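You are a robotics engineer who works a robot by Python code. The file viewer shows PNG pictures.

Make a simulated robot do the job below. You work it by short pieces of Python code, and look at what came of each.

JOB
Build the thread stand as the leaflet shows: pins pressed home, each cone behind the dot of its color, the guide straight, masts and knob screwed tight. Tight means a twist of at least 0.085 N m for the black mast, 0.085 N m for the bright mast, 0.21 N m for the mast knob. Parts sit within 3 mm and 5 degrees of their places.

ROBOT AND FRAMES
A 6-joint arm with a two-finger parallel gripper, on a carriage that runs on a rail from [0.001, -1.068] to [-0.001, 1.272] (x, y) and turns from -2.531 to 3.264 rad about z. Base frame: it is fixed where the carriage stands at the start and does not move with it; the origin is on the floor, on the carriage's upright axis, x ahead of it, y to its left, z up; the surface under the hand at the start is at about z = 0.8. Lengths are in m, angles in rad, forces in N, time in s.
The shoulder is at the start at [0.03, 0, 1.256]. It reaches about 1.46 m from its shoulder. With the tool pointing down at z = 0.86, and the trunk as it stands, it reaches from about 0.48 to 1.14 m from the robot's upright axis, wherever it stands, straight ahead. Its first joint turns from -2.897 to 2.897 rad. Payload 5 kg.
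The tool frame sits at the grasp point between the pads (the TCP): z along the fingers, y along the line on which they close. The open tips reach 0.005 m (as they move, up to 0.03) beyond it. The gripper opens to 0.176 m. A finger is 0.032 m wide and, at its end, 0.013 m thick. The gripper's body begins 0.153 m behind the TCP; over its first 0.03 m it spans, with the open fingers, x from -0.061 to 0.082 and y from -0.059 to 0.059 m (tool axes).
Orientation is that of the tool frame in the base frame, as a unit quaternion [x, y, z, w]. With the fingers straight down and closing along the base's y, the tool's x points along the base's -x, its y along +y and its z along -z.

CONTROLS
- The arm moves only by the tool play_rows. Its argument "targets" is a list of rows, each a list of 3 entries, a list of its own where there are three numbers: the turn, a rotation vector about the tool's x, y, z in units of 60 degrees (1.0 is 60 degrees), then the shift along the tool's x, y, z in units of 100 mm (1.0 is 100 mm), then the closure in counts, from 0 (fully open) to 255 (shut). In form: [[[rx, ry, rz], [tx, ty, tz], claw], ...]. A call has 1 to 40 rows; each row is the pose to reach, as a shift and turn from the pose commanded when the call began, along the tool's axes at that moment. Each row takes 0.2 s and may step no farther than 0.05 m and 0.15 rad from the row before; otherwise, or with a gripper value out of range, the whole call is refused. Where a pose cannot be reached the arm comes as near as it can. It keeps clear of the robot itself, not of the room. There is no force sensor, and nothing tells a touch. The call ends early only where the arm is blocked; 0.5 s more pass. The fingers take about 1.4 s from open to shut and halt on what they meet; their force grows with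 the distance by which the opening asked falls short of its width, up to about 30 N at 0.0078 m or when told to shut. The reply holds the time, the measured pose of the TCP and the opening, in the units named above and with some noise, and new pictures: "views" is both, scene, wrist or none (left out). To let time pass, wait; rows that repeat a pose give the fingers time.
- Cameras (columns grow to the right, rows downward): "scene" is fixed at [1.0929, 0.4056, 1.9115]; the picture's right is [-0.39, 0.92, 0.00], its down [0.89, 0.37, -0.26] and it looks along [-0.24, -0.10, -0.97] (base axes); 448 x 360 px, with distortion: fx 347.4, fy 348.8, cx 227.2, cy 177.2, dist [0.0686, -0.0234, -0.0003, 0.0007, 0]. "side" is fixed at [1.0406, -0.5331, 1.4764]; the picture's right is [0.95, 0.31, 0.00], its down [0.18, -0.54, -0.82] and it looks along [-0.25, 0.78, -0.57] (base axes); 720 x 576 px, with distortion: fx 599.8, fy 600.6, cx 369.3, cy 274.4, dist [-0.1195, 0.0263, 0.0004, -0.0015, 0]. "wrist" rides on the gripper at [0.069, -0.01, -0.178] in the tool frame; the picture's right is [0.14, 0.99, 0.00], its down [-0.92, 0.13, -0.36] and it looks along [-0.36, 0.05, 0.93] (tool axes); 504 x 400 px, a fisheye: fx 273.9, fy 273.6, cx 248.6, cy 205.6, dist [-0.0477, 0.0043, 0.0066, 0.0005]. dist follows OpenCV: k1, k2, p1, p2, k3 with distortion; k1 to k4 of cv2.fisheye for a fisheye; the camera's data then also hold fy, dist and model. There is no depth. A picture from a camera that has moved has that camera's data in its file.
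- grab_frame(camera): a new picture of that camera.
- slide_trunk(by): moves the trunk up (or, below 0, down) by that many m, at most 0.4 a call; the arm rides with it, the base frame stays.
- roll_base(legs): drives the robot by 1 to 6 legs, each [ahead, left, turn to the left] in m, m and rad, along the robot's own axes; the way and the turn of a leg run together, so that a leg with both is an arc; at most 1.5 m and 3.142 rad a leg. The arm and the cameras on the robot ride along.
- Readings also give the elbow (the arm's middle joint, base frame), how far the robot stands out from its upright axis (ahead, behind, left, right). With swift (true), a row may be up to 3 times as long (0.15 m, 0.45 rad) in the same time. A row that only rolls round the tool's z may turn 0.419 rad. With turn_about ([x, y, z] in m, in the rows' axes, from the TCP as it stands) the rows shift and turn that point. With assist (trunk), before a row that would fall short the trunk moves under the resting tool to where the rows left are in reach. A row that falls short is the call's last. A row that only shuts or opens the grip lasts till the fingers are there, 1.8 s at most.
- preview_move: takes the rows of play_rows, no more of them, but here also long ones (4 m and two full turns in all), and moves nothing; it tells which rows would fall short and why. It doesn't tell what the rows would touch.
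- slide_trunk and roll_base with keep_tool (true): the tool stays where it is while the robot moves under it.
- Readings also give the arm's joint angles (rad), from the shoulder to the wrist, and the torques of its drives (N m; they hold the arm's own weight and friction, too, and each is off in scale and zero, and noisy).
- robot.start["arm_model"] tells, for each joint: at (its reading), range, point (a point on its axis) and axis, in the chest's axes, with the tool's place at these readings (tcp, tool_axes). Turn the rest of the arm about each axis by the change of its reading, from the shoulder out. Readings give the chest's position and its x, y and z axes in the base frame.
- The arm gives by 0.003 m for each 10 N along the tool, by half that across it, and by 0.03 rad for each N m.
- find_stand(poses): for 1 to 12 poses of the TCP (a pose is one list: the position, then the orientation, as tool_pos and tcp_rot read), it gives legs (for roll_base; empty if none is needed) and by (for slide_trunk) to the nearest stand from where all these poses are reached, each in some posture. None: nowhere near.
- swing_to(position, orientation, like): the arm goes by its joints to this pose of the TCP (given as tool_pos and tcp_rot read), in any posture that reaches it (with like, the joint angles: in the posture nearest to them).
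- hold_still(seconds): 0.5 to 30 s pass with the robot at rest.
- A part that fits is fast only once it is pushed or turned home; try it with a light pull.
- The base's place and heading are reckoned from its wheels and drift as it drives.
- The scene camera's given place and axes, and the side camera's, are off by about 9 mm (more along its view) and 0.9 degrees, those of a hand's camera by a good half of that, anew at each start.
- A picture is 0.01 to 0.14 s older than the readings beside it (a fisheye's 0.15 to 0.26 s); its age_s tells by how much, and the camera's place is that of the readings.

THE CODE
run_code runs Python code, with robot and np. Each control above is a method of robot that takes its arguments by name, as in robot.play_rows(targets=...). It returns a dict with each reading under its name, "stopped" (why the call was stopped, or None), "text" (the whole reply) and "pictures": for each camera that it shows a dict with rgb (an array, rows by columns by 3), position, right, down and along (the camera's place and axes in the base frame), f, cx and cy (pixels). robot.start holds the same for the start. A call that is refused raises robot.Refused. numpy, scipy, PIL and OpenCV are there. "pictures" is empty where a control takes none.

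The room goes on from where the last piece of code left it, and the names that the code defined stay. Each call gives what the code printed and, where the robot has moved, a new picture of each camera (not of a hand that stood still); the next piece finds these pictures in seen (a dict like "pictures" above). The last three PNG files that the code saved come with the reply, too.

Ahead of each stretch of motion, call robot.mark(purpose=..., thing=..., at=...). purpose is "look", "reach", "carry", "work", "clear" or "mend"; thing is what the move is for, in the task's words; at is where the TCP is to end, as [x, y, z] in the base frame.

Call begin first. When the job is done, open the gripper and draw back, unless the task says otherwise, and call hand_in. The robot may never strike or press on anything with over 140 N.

Request:
begin()

```text
The code runs in /workdir/runs/start0.
clock: 0.0
tool_pos: [0.6534, -0.202, 1.0565]
tcp_rot: [0.0, 1.0, 0.001, 0.0]
gripper_width: 0.176
joint angles: [0.314, 0.569, 0.0, 2.068, 0.0, 0.504, -0.314]
joint torques: [3.98, -44.47, 2.19, -12.38, 0.2, -0.04, -1.33]
elbow: [0.3976, -0.1201, 1.7781]
trunk travel left (down, up): [-0.223, 0.127]
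robot x, y, heading: [0.003, -0.0021, 0.003]
stands out: [0.72, 0.247, 1.502, 1.298]
chest position: [0.0003, -0.0005, 1.2562]
chest axes: [[1.0, 0.0, 0.0], [0.0, 1.0, 0.0], [0.0, 0.0, 1.0]]
at 0 s; pictures: scene, wrist, side
```

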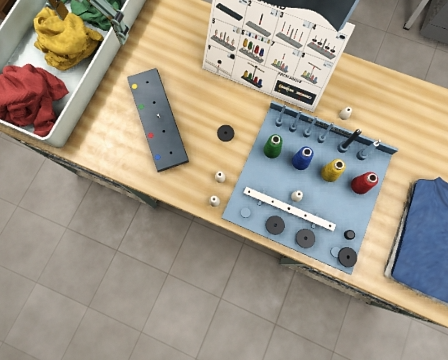

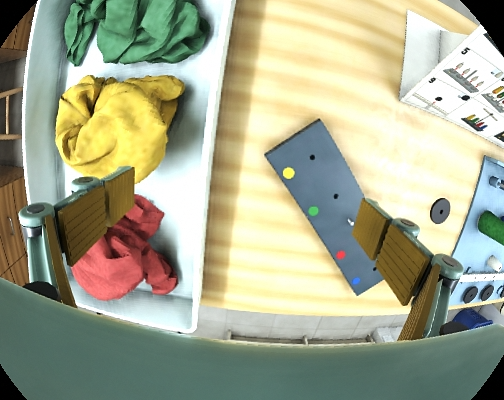

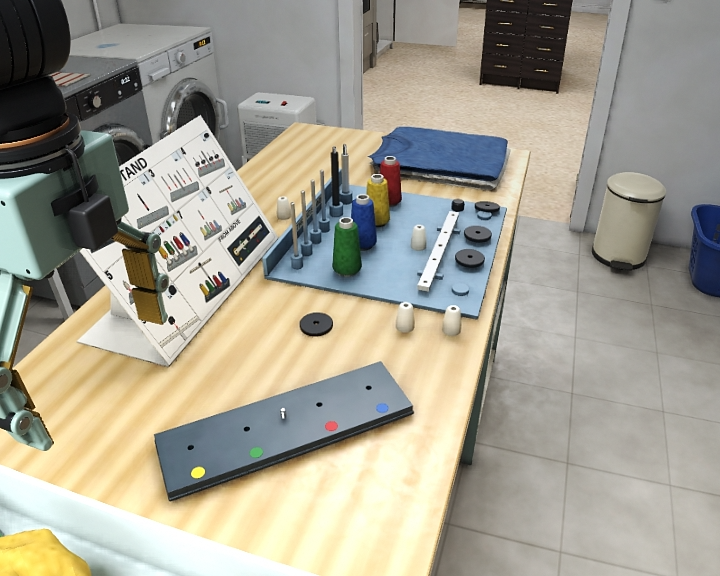

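```python
from PIL import Image
import cv2, os, json
print(robot.start.keys())
for k,v in robot.start.items():
    if k not in('pictures',): print(k, v)
for k,p in robot.start['pictures'].items():
    print(k,{a:(b if a!='rgb' else b.shape) for a,b in p.items()})
def crop(img,box,s,name):
    im=Image.fromarray(img).crop(box); im=im.resize((int(im.width*s),int(im.height*s)),Image.LANCZOS); im.save(name)
P=robot.start['pictures']
crop(P['scene']['rgb'],(190,0,370,125),6,'a.png')
crop(P['side']['rgb'],(70,105,290,375),4.5,'b.png')
crop(P['side']['rgb'],(250,130,520,350),4.5,'c.png')
print(os.listdir('.'))
```

```text
dict_keys(['stopped', 'text', 'clock', 'tool_pos', 'tcp_rot', 'gripper_width', 'joint angles', 'joint torques', 'elbow', 'trunk travel left (down, up)', 'robot x, y, heading', 'stands out', 'chest position', 'chest axes', 'pictures', 'arm_model'])
stopped None
text clock: 0.0
tool_pos: [0.6534, -0.202, 1.0565]
tcp_rot: [0.0, 1.0, 0.001, 0.0]
gripper_width: 0.176
joint angles: [0.314, 0.569, 0.0, 2.068, 0.0, 0.504, -0.314]
joint torques: [3.98, -44.47, 2.19, -12.38, 0.2, -0.04, -1.33]
elbow: [0.3976, -0.1201, 1.7781]
trunk travel left (down, up): [-0.223, 0.127]
robot x, y, heading: [0.003, -0.0021, 0.003]
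stands out: [0.72, 0.247, 1.502, 1.298]
chest position: [0.0003, -0.0005, 1.2562]
chest axes: [[1.0, 0.0, 0.0], [0.0, 1.0, 0.0], [0.0, 0.0, 1.0]]
clock 0.0
tool_pos [0.6534, -0.202, 1.0565]
tcp_rot [0.0, 1.0, 0.001, 0.0]
gripper_width 0.176
joint angles [0.314, 0.569, 0.0, 2.068, 0.0, 0.504, -0.314]
joint torques [3.98, -44.47, 2.19, -12.38, 0.2, -0.04, -1.33]
elbow [0.3976, -0.1201, 1.7781]
trunk travel left (down, up) [-0.223, 0.127]
robot x, y, heading [0.003, -0.0021, 0.003]
stands out [0.72, 0.247, 1.502, 1.298]
chest position [0.0003, -0.0005, 1.2562]
chest axes [[1.0, 0.0, 0.0], [0.0, 1.0, 0.0], [0.0, 0.0, 1.0]]
arm_model {'at': [0.31398, 0.56863, 0.0, 2.06787, 0.0, 0.5051, -0.31398], 'range': [[-2.86234, 2.86234], [-1.46608, 2.05949], [0.0, 0.0], [0.03491, 2.56563], [-2.86234, 2.86234], [-2.00713, 2.00713], [-3.00197, 3.00197]], 'point': [[0.03, 0.0, -0.178], [0.03, 0.0, 0.0], [0.1298, -0.0324, 0.1642], [0.3988, -0.1197, 0.5231], [0.5055, -0.1544, 0.4132], [0.6528, -0.2022, 0.1332], [0.6527, -0.2022, 0.0632]], 'axis': [[0.0, 0.0, -1.0], [0.3088, 0.9511, 0.0], [0.0, 0.0, 0.0], [0.3088, 0.9511, 0.0], [0.4602, -0.1494, -0.8751], [0.3088, 0.9511, 0.0], [-0.0001, 0.0, -1.0]], 'slides': [False, False, False, False, False, False, False], 'tcp': [0.6527, -0.2022, -0.1998], 'tool_axes': [[-1.0, 0.0, 0.0001], [0.0, 1.0, 0.0], [-0.0001, 0.0, -1.0]]}
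scene {'position': array([1.0929, 0.4056, 1.9115]), 'right': array([-0.3875,  0.9219,  0.    ]), 'down': array([ 0.8912,  0.3746, -0.2557]), 'along': array([-0.2357, -0.0991, -0.9668]), 'f': 347.4, 'cx': 227.2, 'cy': 177.2, 'fy': 348.8, 'dist': array([ 0.0686, -0.0234, -0.0003,  0.0007,  0.    ]), 'model': 'radial', 'age_s': 0.025, 'rgb': (360, 448, 3)}
wrist {'position': array([ 0.5841, -0.2122,  1.2337]), 'right': array([-0.1379,  0.9904,  0.0011]), 'down': array([0.9231, 0.1281, 0.3627]), 'along': array([ 0.3591,  0.0511, -0.9319]), 'f': 273.9, 'cx': 248.6, 'cy': 205.6, 'fy': 273.6, 'dist': array([-0.0477,  0.0043,  0.0066,  0.0005]), 'model': 'fisheye', 'age_s': 0.239, 'rgb': (400, 504, 3)}
side {'position': array([ 1.0406, -0.5331,  1.4764]), 'right': array([0.9509, 0.3093, 0.    ]), 'down': array([ 0.1762, -0.5417, -0.8219]), 'along': array([-0.2542,  0.7816, -0.5697]), 'f': 599.8, 'cx': 369.3, 'cy': 274.4, 'fy': 600.6, 'dist': array([-0.1195,  0.0263,  0.0004, -0.0015,  0.    ]), 'model': 'radial', 'age_s': 0.014, 'rgb': (576, 720, 3)}
['now.json', '.link', '.new', 'a.png', '.mark', 'c.png', '.shown', 'printed.txt', 'pics', 'b.png']
at 0 s; pictures: a.png, b.png, c.png
```

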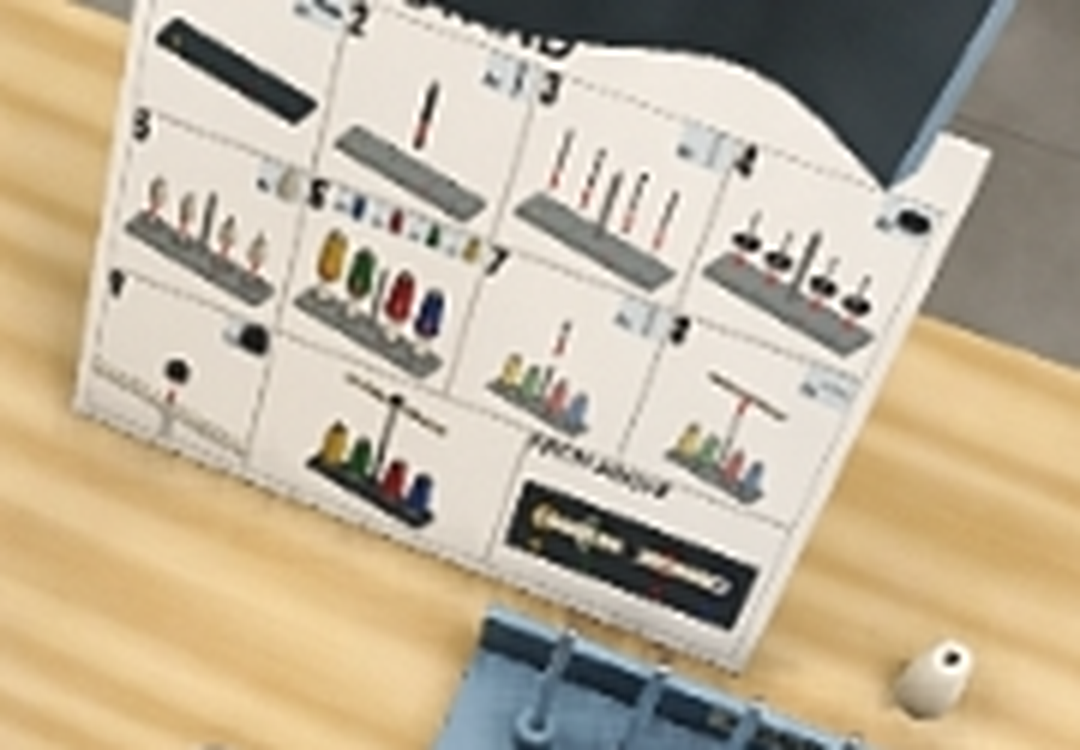

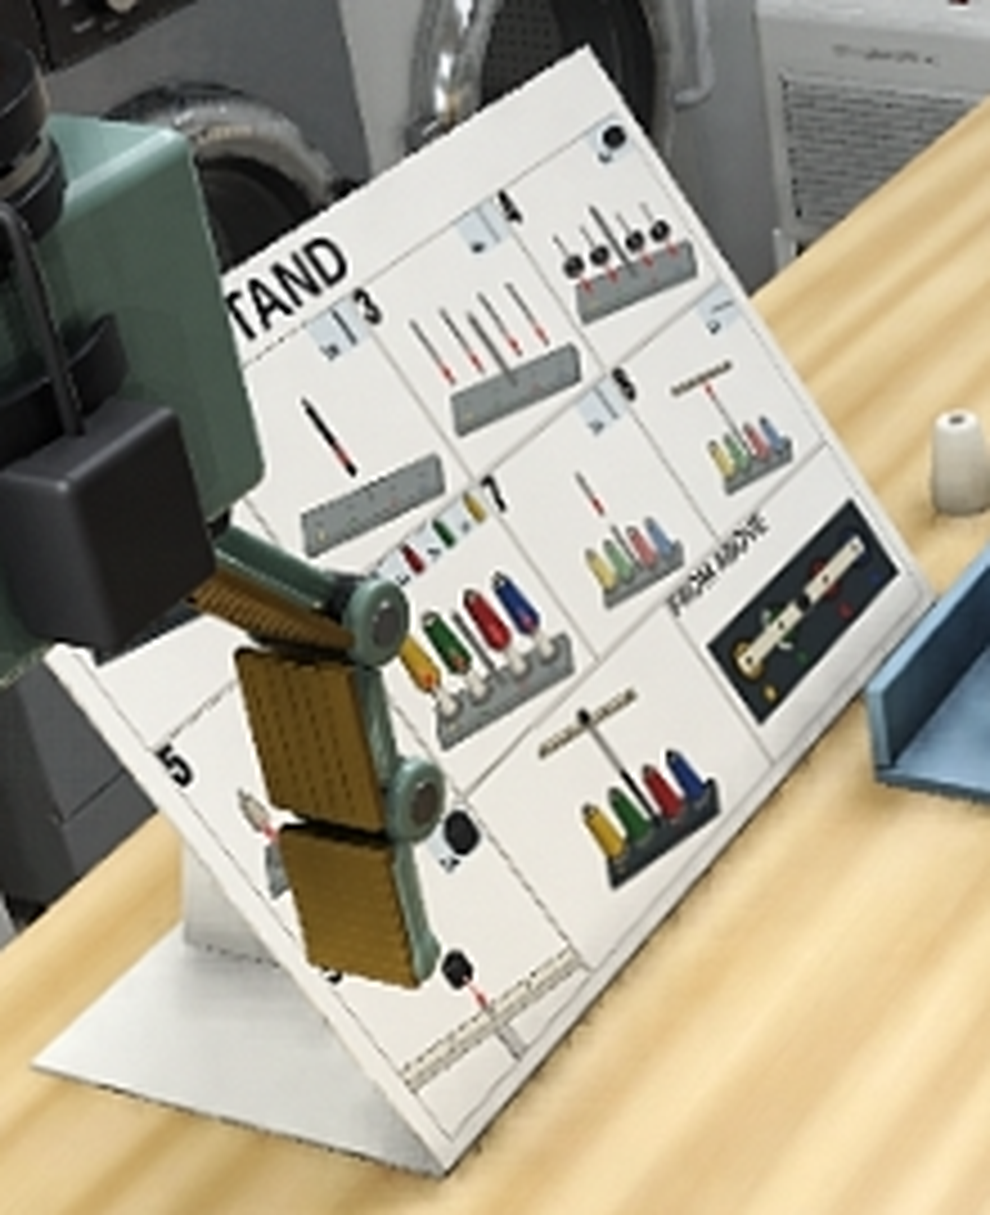

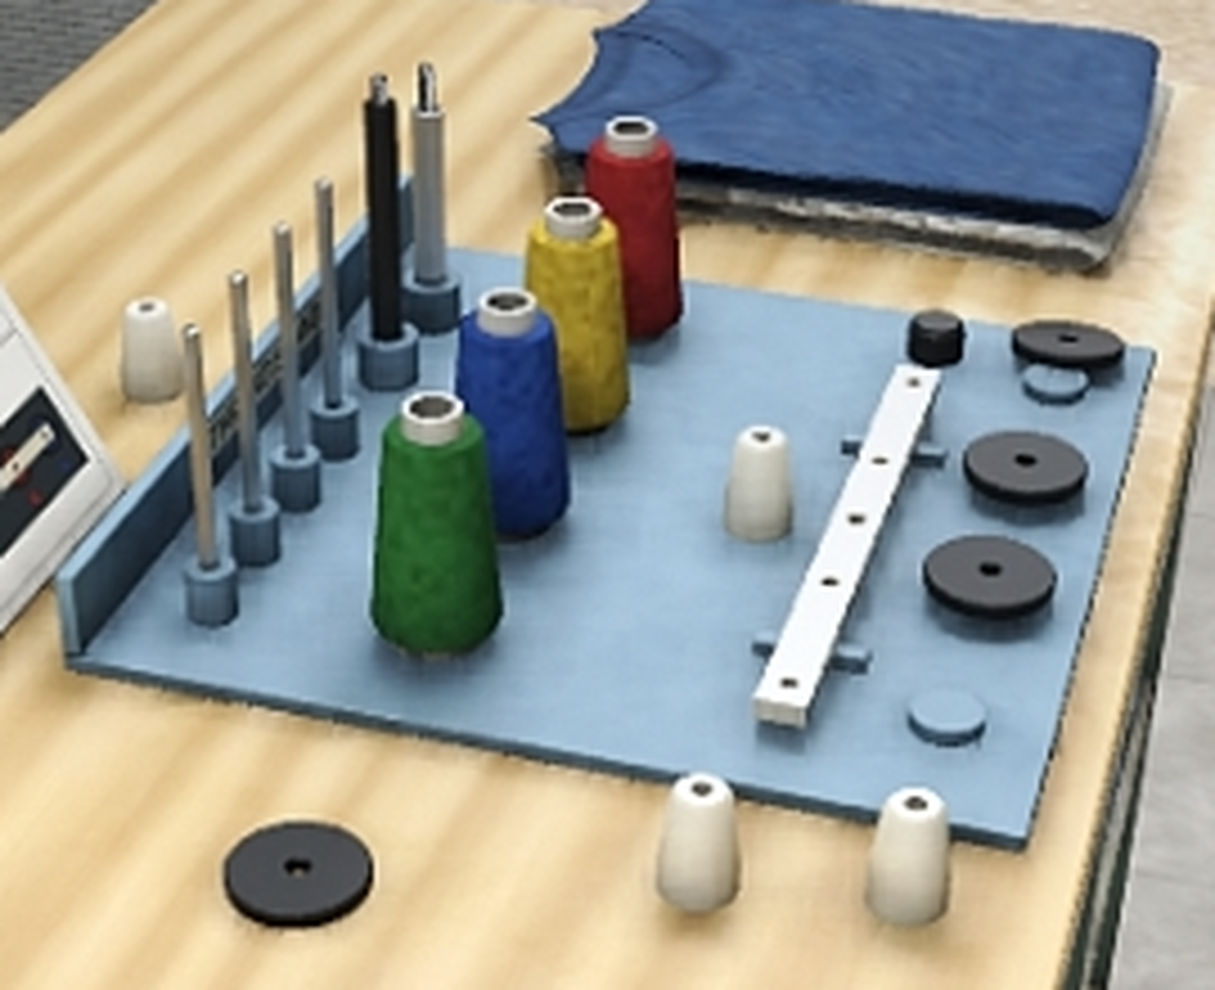

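```python
import time
def grab(cam,n=1):
    ims=[];p=None
    for i in range(n):
        r=robot.grab_frame(camera=cam); p=r['pictures'][cam]; ims.append(p['rgb'].astype(np.float32))
    q=dict(p); q['avg']=np.mean(ims,0); q['ims']=ims; q['r']={k:v for k,v in r.items() if k!='pictures'}
    return q
t=time.time()
S0=grab('side',10); C0=grab('scene',10); W0=grab('wrist',10)
print(time.time()-t)
print(S0['r'])
for q in (S0,C0,W0):
    print(np.std(q['ims'],0).mean(), q['position'], q['along'])
def u8(a): return np.clip(a,0,255).astype(np.uint8)
crop(u8(S0['avg']),(140,350,425,510),4,'a.png')
crop(u8(C0['avg']),(110,50,410,290),4,'b.png')
crop(u8(W0['avg']),(250,0,504,320),4,'c.png')
```

```text
25.27596092224121
{'stopped': None, 'text': 'taken', 'taken': ''}
0.6912684 [ 1.0406 -0.5331  1.4764] [-0.2542  0.7816 -0.5697]
0.7063546 [1.0929 0.4056 1.9115] [-0.2357 -0.0991 -0.9668]
5.510704 [ 0.5841 -0.2122  1.2337] [ 0.3591  0.0511 -0.9319]
at 0 s; pictures: a.png, b.png, c.png
```

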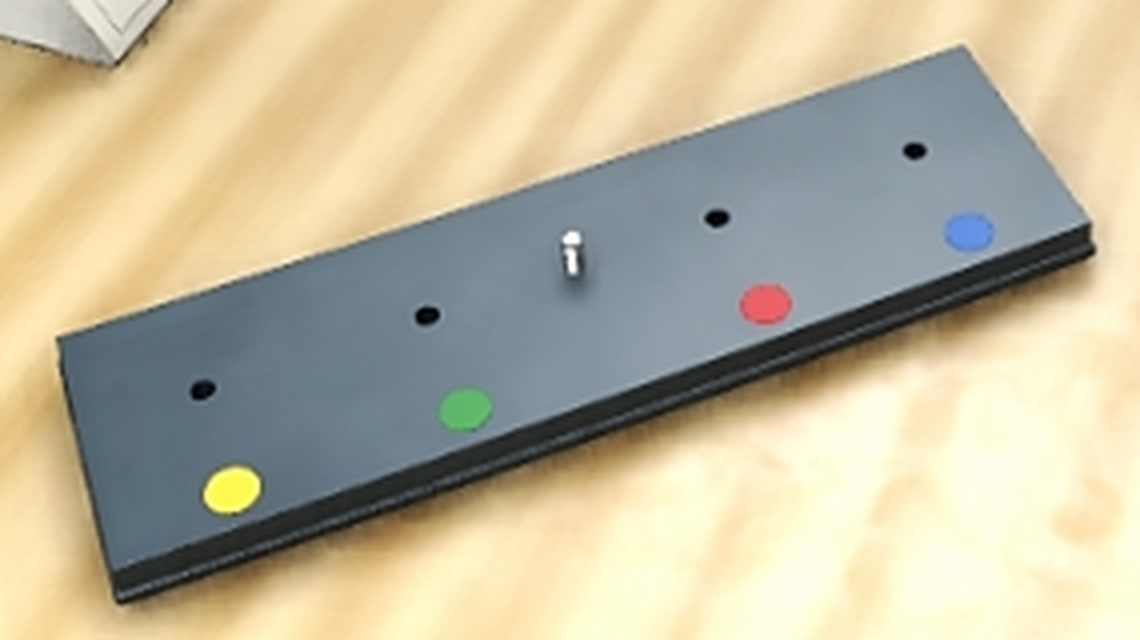

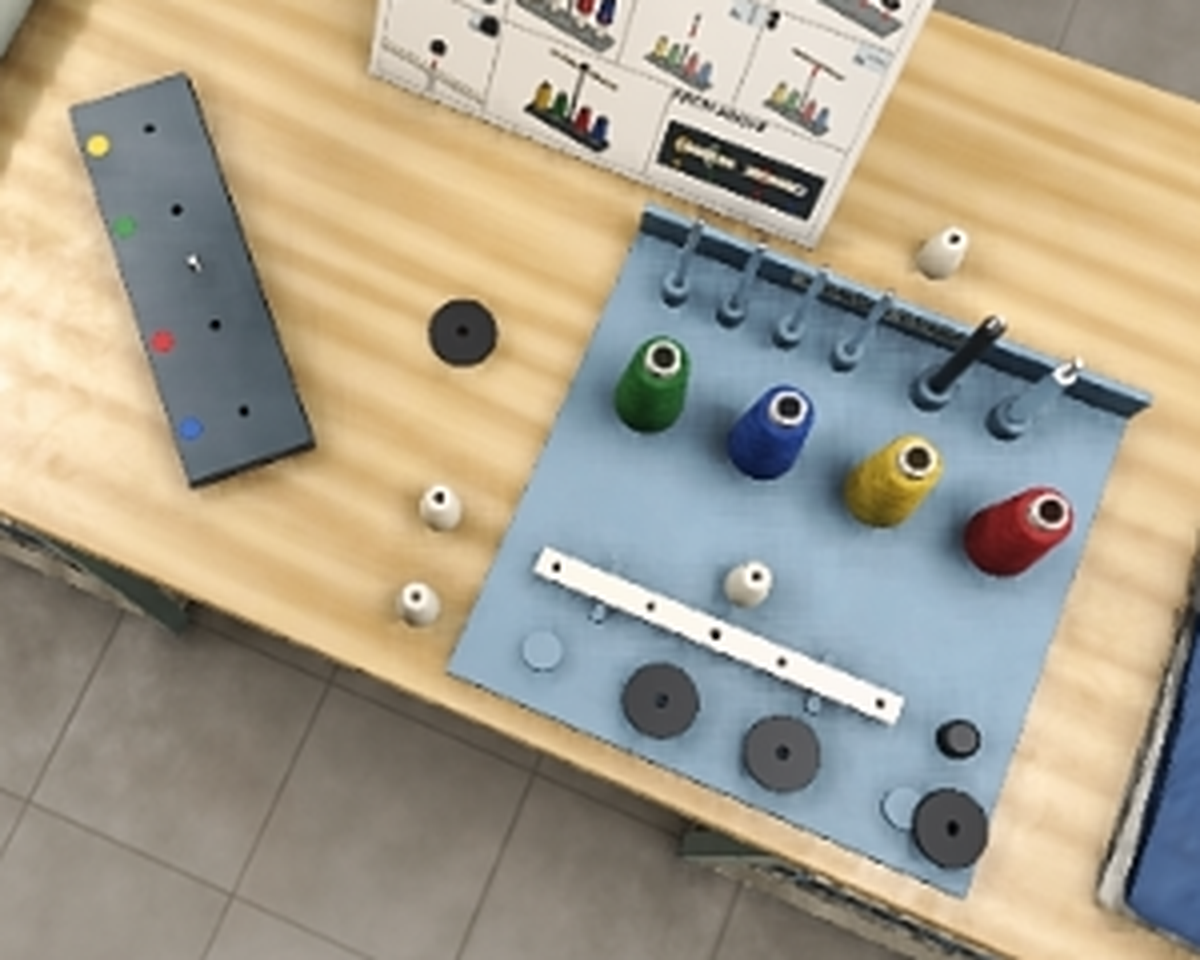

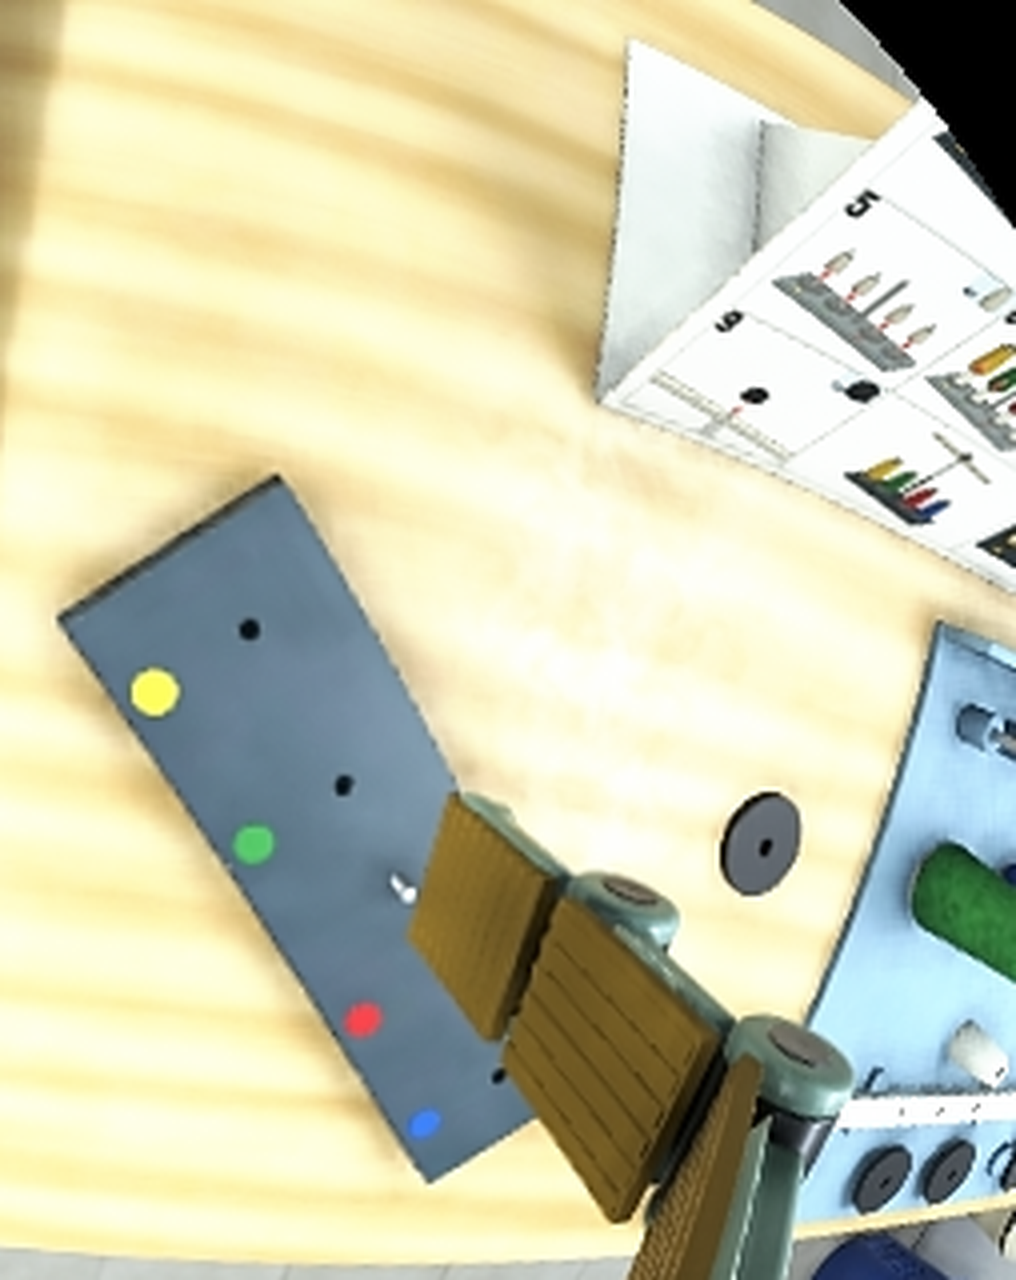

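```python
from scipy.spatial.transform import Rotation as Rot
from scipy.optimize import least_squares
class Cam:
    def __init__(s,p):
        s.t=np.array(p['position'],float); R=np.array([p['right'],p['down'],p['along']],float).T
        u,_,v=np.linalg.svd(R); s.R=u@v
        s.fx=p['f'];s.fy=p['fy'];s.cx=p['cx'];s.cy=p['cy'];s.d=np.array(p['dist'],float);s.fish=p['model']=='fisheye'
        s.K=np.array([[s.fx,0,s.cx],[0,s.fy,s.cy],[0,0,1]])
    def moved(s,dt,dr):
        import copy; c=copy.copy(s); c.t=s.t+s.R@dt; c.R=s.R@Rot.from_rotvec(dr).as_matrix(); return c
    def at(s,t,R):
        import copy; c=copy.copy(s); c.t=t; c.R=R; return c
    def proj(s,X):
        X=np.asarray(X,float); sh=X.shape[:-1]; Xc=(X.reshape(-1,3)-s.t)@s.R
        if s.fish:
            r=np.hypot(Xc[:,0],Xc[:,1])+1e-12; th=np.arctan2(r,Xc[:,2]); t2=th*th; d=s.d
            td=th*(1+t2*(d[0]+t2*(d[1]+t2*(d[2]+t2*d[3])))); x=Xc[:,0]/r*td; y=Xc[:,1]/r*td
        else:
            a=Xc[:,0]/Xc[:,2]; b=Xc[:,1]/Xc[:,2]; r2=a*a+b*b; k1,k2,p1,p2,k3=s.d
            k=1+r2*(k1+r2*(k2+r2*k3)); x=a*k+2*p1*a*b+p2*(r2+2*a*a); y=b*k+p1*(r2+2*b*b)+2*p2*a*b
        return np.stack([s.fx*x+s.cx,s.fy*y+s.cy],-1).reshape(sh+(2,))
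    def ray(s,uv):
        uv=np.asarray(uv,float); sh=uv.shape[:-1]; uv=uv.reshape(-1,2)
        if s.fish:
            x=(uv[:,0]-s.cx)/s.fx;y=(uv[:,1]-s.cy)/s.fy; td=np.hypot(x,y)+1e-12; th=td.copy(); d=s.d
            for i in range(20):
                t2=th*th; th=td/(1+t2*(d[0]+t2*(d[1]+t2*(d[2]+t2*d[3]))))
            v=np.stack([x/td*np.sin(th),y/td*np.sin(th),np.cos(th)],-1)
        else:
            n=cv2.undistortPointsIter(uv.reshape(-1,1,2),s.K,s.d,None,None,(3,50,1e-9)).reshape(-1,2)
            v=np.c_[n,np.ones(len(n))]; v/=np.linalg.norm(v,axis=1,keepdims=True)
        return (v@s.R.T).reshape(sh+(3,))
    def onz(s,uv,z):
        v=s.ray(uv); return s.t+v*((z-s.t[2])/v[...,2:3])
def tri(obs):
    A=np.zeros((3,3));b=np.zeros(3)
    for c,uv in obs:
        v=c.ray(uv); M=np.eye(3)-np.outer(v,v); A+=M; b+=M@c.t
    X=np.linalg.solve(A,b); return X,[np.round(c.proj(X)-uv,2) for c,uv in obs]
cS=Cam(S0);cC=Cam(C0);cW=Cam(W0)
np.set_printoptions(precision=4,suppress=True,linewidth=150)
def fromcrop(x,y,box,s): return np.array([box[0]+(x+0.5)/s-0.5,box[1]+(y+0.5)/s-0.5])
fs=lambda x,y:fromcrop(x,y,(140,350),4); fc=lambda x,y:fromcrop(x,y,(110,50),4); fw=lambda x,y:fromcrop(x,y,(250,0),4)
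pts={'hY':(fs(203,390),fc(150,128),fw(249,629)),'hG':(fs(427,315),fc(177,209),fw(344,785)),'hR':(fs(717,217),fc(215,324),None),'hB':(fs(914,150),fc(244,411),fw(498,1076)),
'dY':(fs(232,489),fc(98,145),fw(155,692)),'dG':(fs(465,409),fc(124,227),fw(253,845)),'dR':(fs(765,303),fc(163,341),fw(364,1020)),'dB':(fs(968,231),fc(190,428),fw(425,1124))}
for k,v in pts.items():
    print(k,tri([(c,u) for c,u in zip((cS,cC,cW),v) if u is not None]))
# leaflet
f2=lambda x,y:fromcrop(x,y,(70,105),4.5); f3=lambda x,y:fromcrop(x,y,(190,0),6)
BL=tri([(cS,f2(443,1172)),(cC,f3(75,412))]);BR=tri([(cS,f2(935,600)),(cC,f3(742,672))]);TR=tri([(cS,f2(587,45)),(cC,f3(991,151))])
print(BL,BR,TR)
src=np.float32([f2(48,650),f2(587,45),f2(935,600),f2(443,1172)])
H=cv2.getPerspectiveTransform(src,np.float32([[0,0],[1400,0],[1400,1100],[0,1100]]))
Image.fromarray(cv2.warpPerspective(u8(S0['avg']),H,(1400,1100),flags=cv2.INTER_LANCZOS4)).save('a.png')
```

```text
hY (array([ 0.6369, -0.0998,  0.8214]), [array([-1.77, -4.52]), array([-3.5 ,  3.55]), array([ 3.42, -6.84])])
hG (array([ 0.6953, -0.0456,  0.8221]), [array([-2.26, -3.87]), array([-3.44,  3.23]), array([ 3.49, -5.6 ])])
hR (array([0.7688, 0.0334, 0.8143]), [array([-5.46, -2.28]), array([-0.75,  2.53])])
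hB (array([0.8342, 0.0829, 0.8217]), [array([-2.63, -1.88]), array([-3.29,  2.64]), array([ 3.47, -3.33])])
dY (array([ 0.6684, -0.1332,  0.8228]), [array([-1.95, -5.08]), array([-3.44,  3.26]), array([ 2.88, -6.41])])
dG (array([ 0.7271, -0.0795,  0.8231]), [array([-2.47, -4.1 ]), array([-3.43,  2.92]), array([ 3.25, -5.2 ])])
dR (array([ 0.8064, -0.0045,  0.823 ]), [array([-3.38, -3.21]), array([-3.42,  2.89]), array([ 3.25, -3.89])])
dB (array([0.8649, 0.0493, 0.823 ]), [array([-3.44, -2.44]), array([-3.22,  2.68]), array([ 2.95, -3.  ])])
(array([0.4896, 0.0527, 0.7918]), [array([-3.79, -1.88]), array([-0.27,  2.03])]) (array([0.4944, 0.4764, 0.7945]), [array([-2.25, -1.15]), array([-0.41,  1.6 ])]) (array([0.3455, 0.4778, 1.0602]), [array([-1.39, -0.96]), array([-0.27,  1.33])])
at 0 s; pictures: a.png
```

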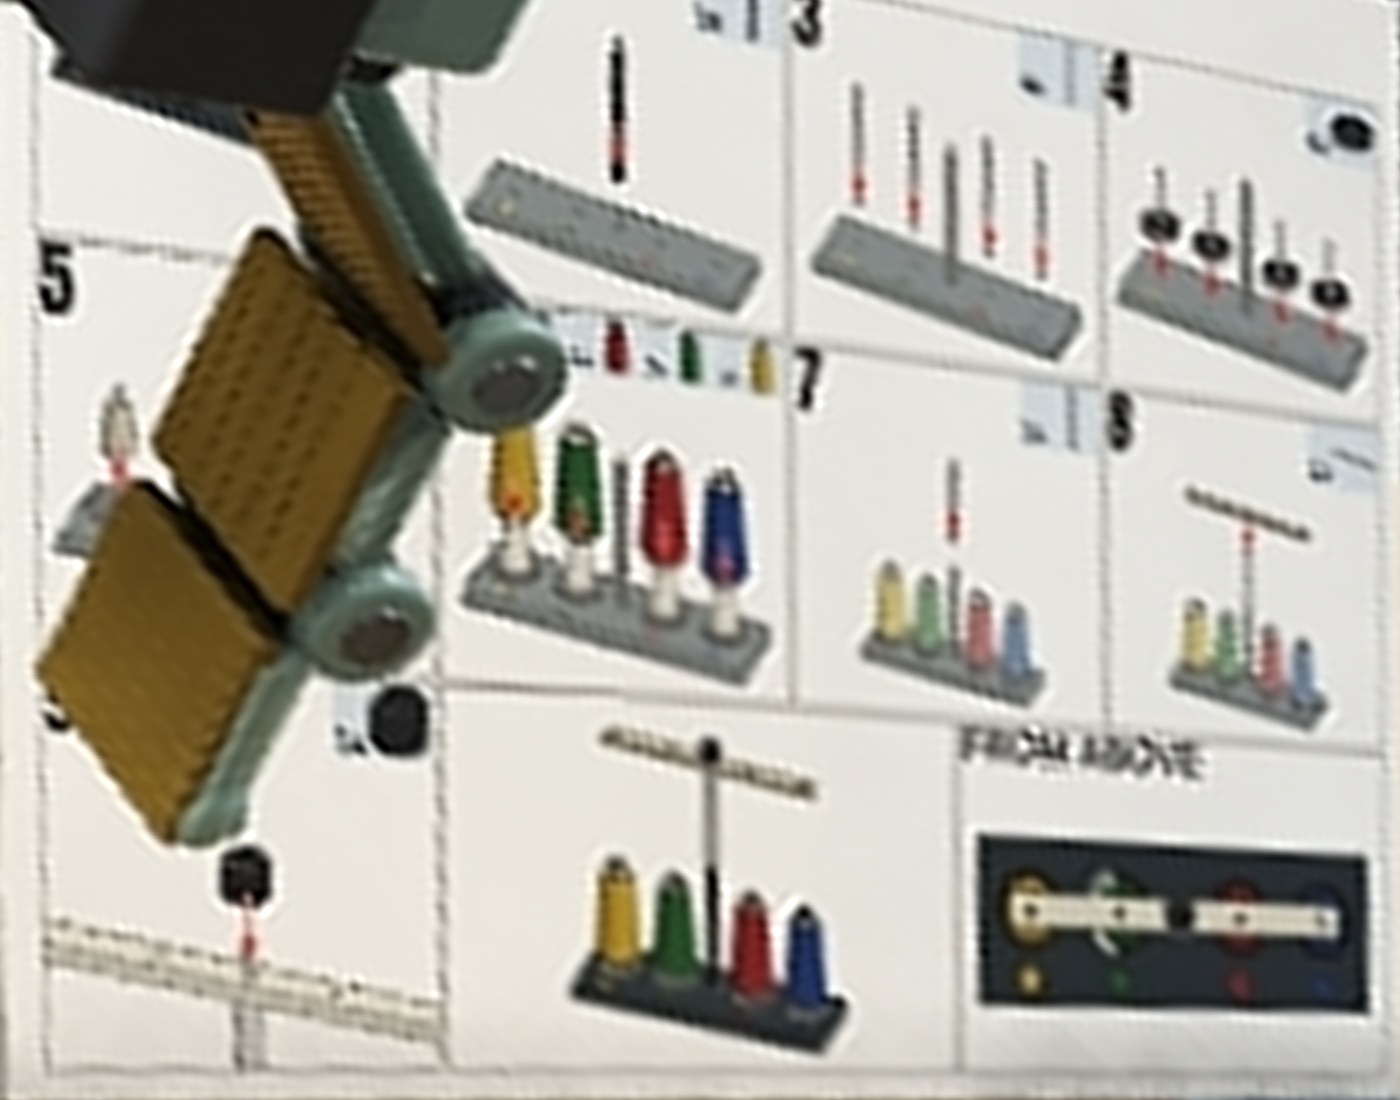

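```python
from PIL import ImageDraw
def zoom(img,box,s,name=None,marks=None,tick=10,gamma=1.0,polys=None):
    x0,y0,x1,y1=[int(round(b)) for b in box]
    a=u8(255*(np.clip(img,0,255)/255.)**gamma)
    im=Image.fromarray(a).crop((x0,y0,x1,y1)); im=im.resize((int(im.width*s),int(im.height*s)),Image.BICUBIC)
    d=ImageDraw.Draw(im); T=lambda u,v:((u-x0+0.5)*s-0.5,(v-y0+0.5)*s-0.5)
    if tick:
        for u in range((x0//tick+1)*tick,x1,tick):
            x,_=T(u,0); d.line([x,0,x,7],fill=(255,0,255)); d.text((x+2,7),str(u),fill=(255,0,255))
        for v in range((y0//tick+1)*tick,y1,tick):
            _,y=T(0,v); d.line([0,y,7,y],fill=(255,0,255)); d.text((9,y-5),str(v),fill=(255,0,255))
    for m in (marks.items() if isinstance(marks,dict) else [('',x) for x in (marks if marks is not None else [])]):
        x,y=T(*m[1]); d.line([x-4,y,x+4,y],fill=(255,0,0)); d.line([x,y-4,x,y+4],fill=(255,0,0)); d.text((x+5,y+2),m[0],fill=(255,60,0))
    for pl in (polys or []):
        d.line([T(*p) for p in pl],fill=(0,255,255),width=1)
    if name: im.save(name)
    return im
def montage(ims,name,cols=None):
    cols=cols or len(ims); w=max(i.width for i in ims);h=max(i.height for i in ims); rows=(len(ims)+cols-1)//cols
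    M=Image.new('RGB',(w*cols,h*rows))
    for k,i in enumerate(ims): M.paste(i,((k%cols)*w,(k//cols)*h))
    M.save(name)
from scipy import ndimage as ndi
def blob(img,uv,r,it=4,asp=1.0):
    # centroid of a blob that differs from the ring around it
    uv=np.array(uv,float); R=int(r+3)
    for i in range(it):
        g=np.arange(-R,R+0.01,0.25); X,Y=np.meshgrid(g,g)
        pa=np.stack([ndi.map_coordinates(img[...,c],[uv[1]+Y,uv[0]+X],order=1,mode='nearest') for c in range(3)],-1)
        rr=np.hypot(X,Y/asp); bg=np.median(pa[(rr>r*0.9)&(rr<r*1.1)],0); fg=pa[rr<max(0.6,r*0.25)].mean(0)
        w=((pa-bg)@(fg-bg))/((fg-bg)@(fg-bg)); w=np.clip((w-0.25)/0.5,0,1)*(rr<r)
        uv=uv+np.array([(w*X).sum(),(w*Y).sum()])/w.sum()
    return uv
f4=lambda x,y:fromcrop(x,y,(250,130),4.5)
oS={};oC={};oW={}
for k,v in pts.items():
    big=k[0]=='d'
    oS[k]=blob(S0['avg'],v[0],9 if big else 5); oC[k]=blob(C0['avg'],v[1],4.3 if big else 3)
    if v[2] is not None and k!='hB': oW[k]=blob(W0['avg'],v[2],8 if big else 5)
more={'D0':(f4(297,867),fc(462,331),3.5,2.8),'D1':(f4(990,570),fc(661,700),3.5,2.8),'D2':(f4(1025,460),fc(783,752),3.5,2.8),'D3':(f4(1067,338),fc(952,828),3,2.8),
'g0':(f4(788,682),fc(556,567),3,2.3),'g1':(f4(829,581),fc(651,606),3,2.3),'g2':(f4(856,519),fc(716,634),3,2.3),'g3':(f4(879,460),fc(781,662),3,2.3),'g4':(f4(913,382),fc(880,704),3,2.3),
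'H0':(f4(701,789),fc(439,497),3.3,2.3),'H1':(f4(915,803),fc(415,596),3.3,2.3),'H2':(f4(762,436),fc(756,576),3,2.3),'H3':(f4(147,306),fc(954,239),2.8,2.3),
'cG':(f4(432,407),fc(663,356),6.2,4),'cB':(f4(508,302),fc(789,408),6,4),'cY':(f4(572,209),fc(917,458),5.5,4),'cR':(f4(631,128),fc(1050,511),5,4)}
for k,v in more.items():
    oS[k]=blob(S0['avg'],v[0],v[2],asp=0.7); oC[k]=blob(C0['avg'],v[1],v[3])
oW['D0']=blob(W0['avg'],fw(765,847),3.2)
zoom(S0['avg'],(255,135,510,345),5.5,'a.png',oS)
zoom(C0['avg'],(205,90,405,280),6.5,'b.png',oC)
zoom(S0['avg'],(0,200,190,470),4.5,'c.png')
```

```text
at 0 s; pictures: a.png, b.png, c.png
```

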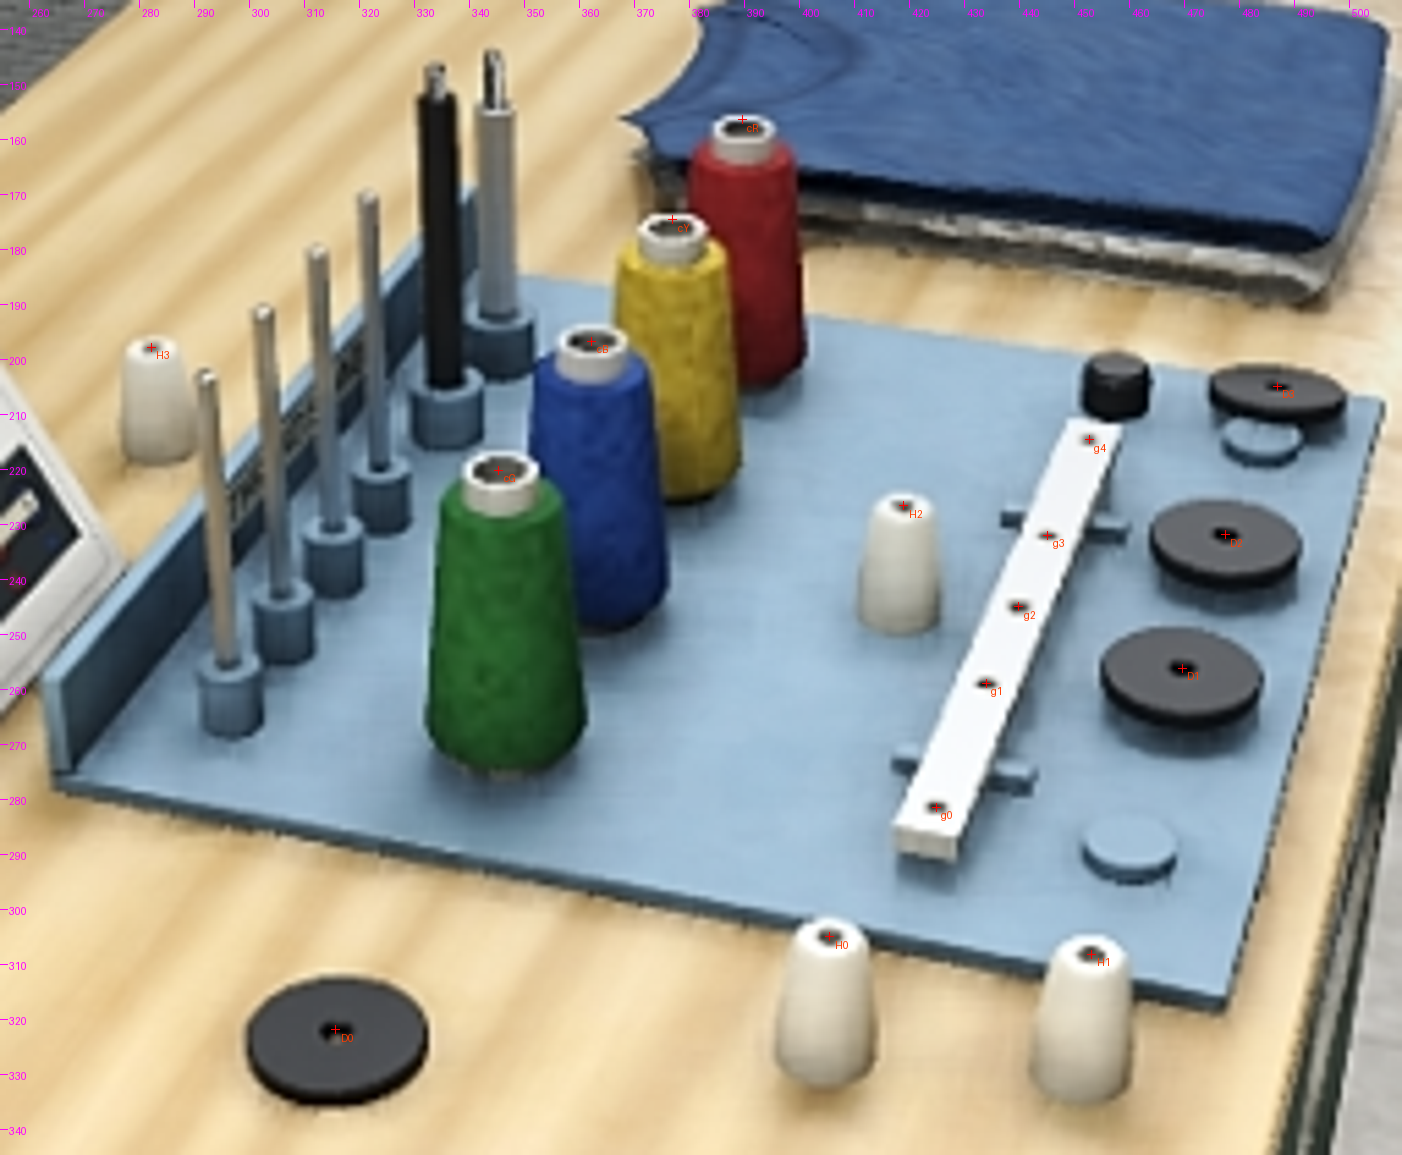

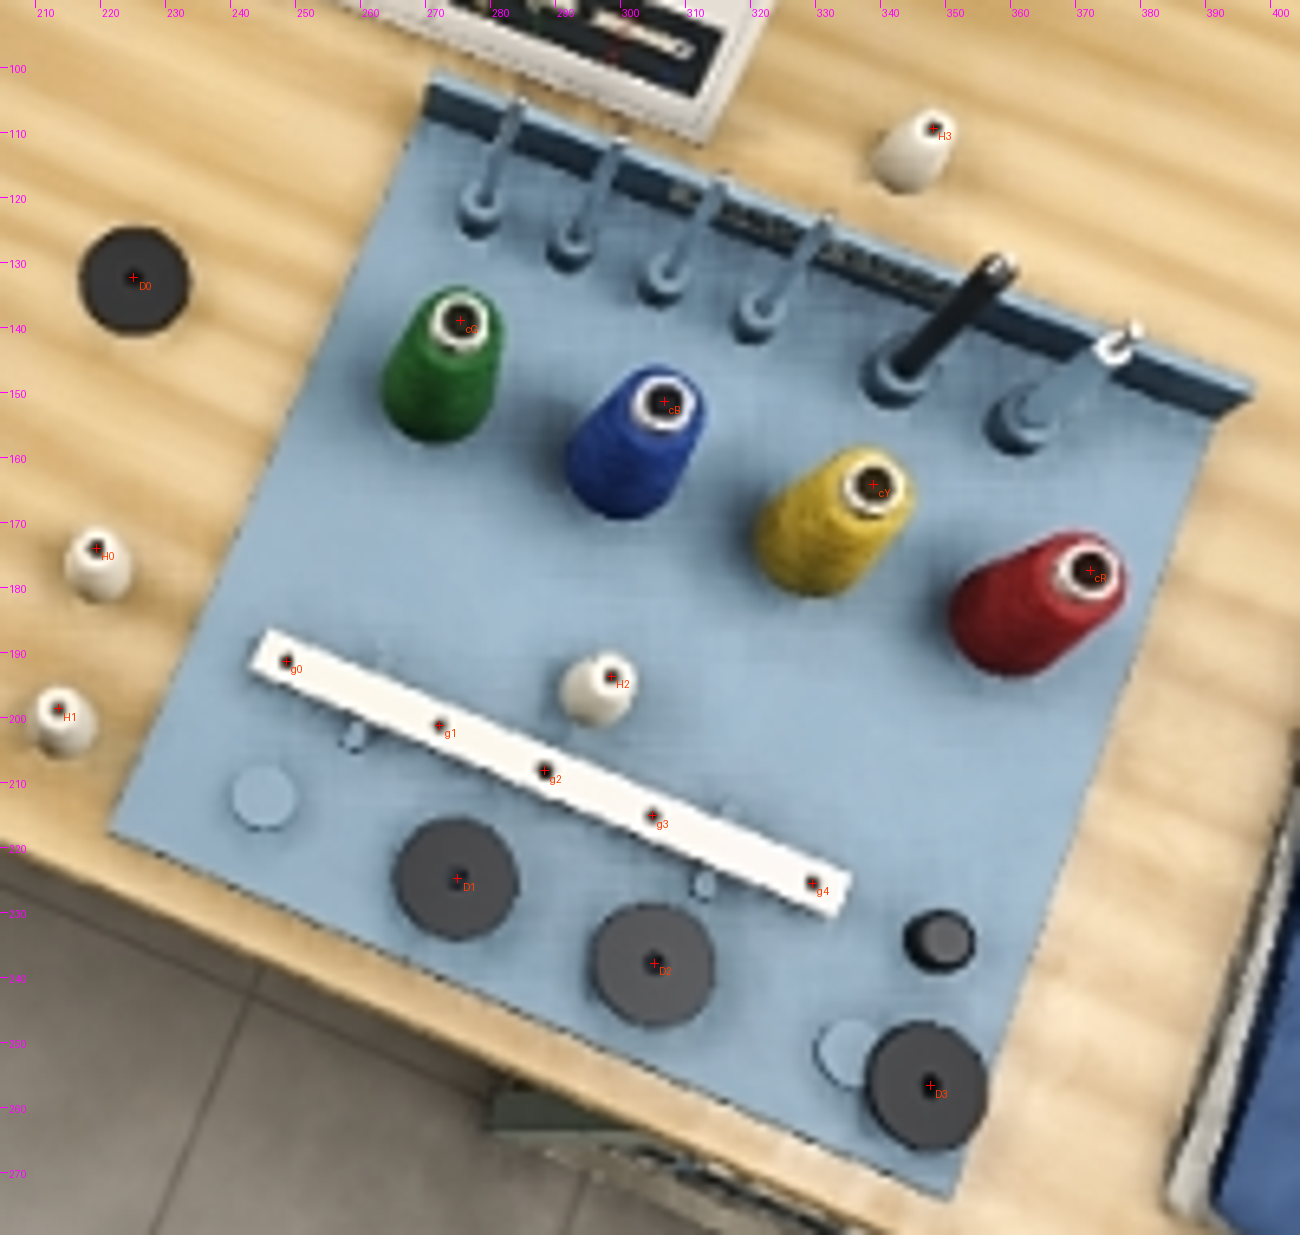

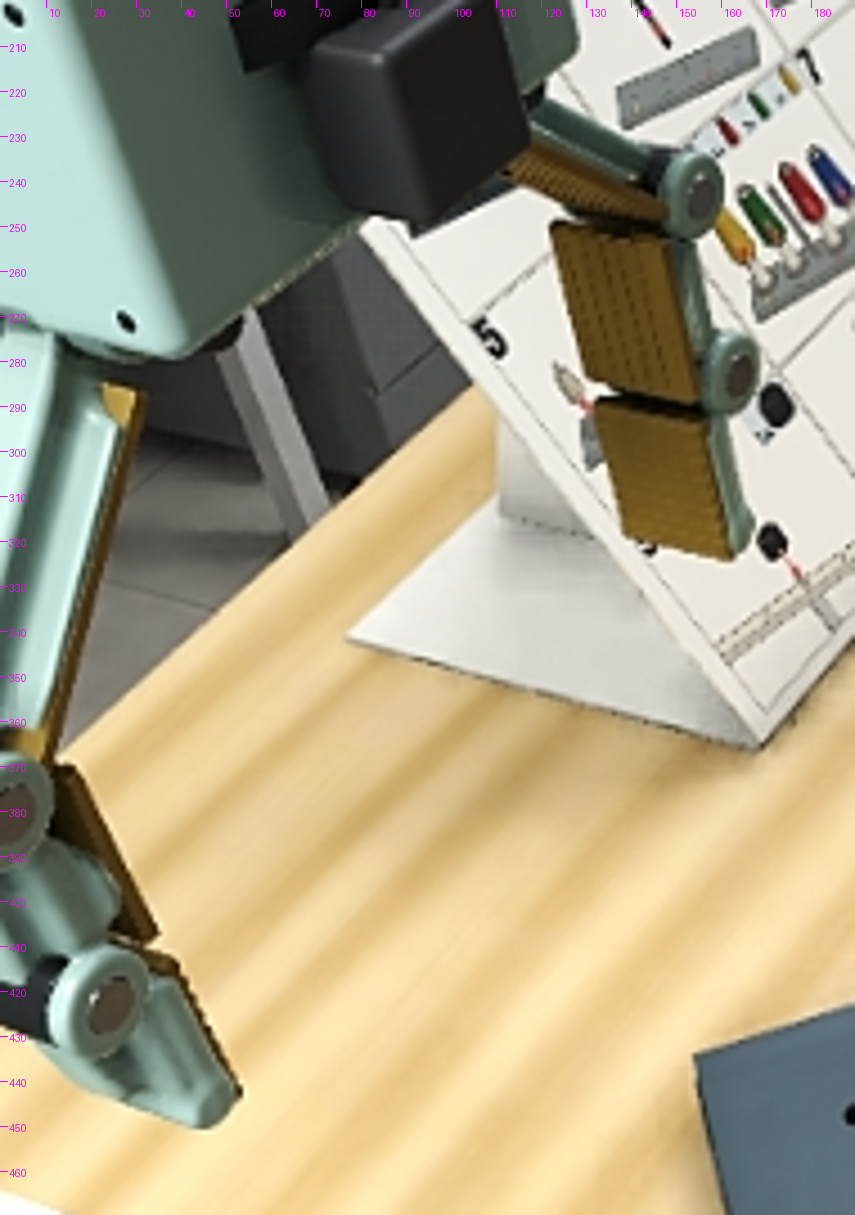

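```python
R0=Rot.from_quat(robot.start['tcp_rot']).as_matrix(); p0=np.array(robot.start['tool_pos'])
tipsT={f'{sx}{sy}':np.array([a*0.016,b*0.088,0.005]) for sx,a in(('+',1),('-',-1)) for sy,b in(('+',1),('-',-1))}
mk=lambda c:{k:c.proj(p0+R0@v) for k,v in tipsT.items()}
montage([zoom(W0['avg'],(60,150,150,240),8,None,mk(cW),gamma=0.7),zoom(W0['avg'],(340,185,430,275),8,None,mk(cW),gamma=0.7)],'a.png')
montage([zoom(S0['avg'],(110,260,190,340),9,None,mk(cS),gamma=0.7),zoom(S0['avg'],(0,380,80,460),9,None,mk(cS),gamma=0.7)],'b.png')
zoom(C0['avg'],(40,0,170,100),9,'c.png',mk(cC),gamma=0.8)
print(mk(cW),mk(cS),mk(cC))
```

```text
{'++': array([366.2983, 200.0437]), '+-': array([132.9686, 168.8554]), '-+': array([355.1596, 237.1679]), '--': array([133.1448, 208.9989])} {'++': array([146.2562, 319.2771]), '+-': array([ 37.7975, 432.2195]), '-+': array([169.9949, 324.9944]), '--': array([ 64.5306, 441.5667])} {'++': array([119.5344,  41.0303]), '+-': array([63.3072, 18.9313]), '-+': array([114.3232,  50.3387]), '--': array([57.7223, 27.9739])}
at 0 s; pictures: a.png, b.png, c.png
```

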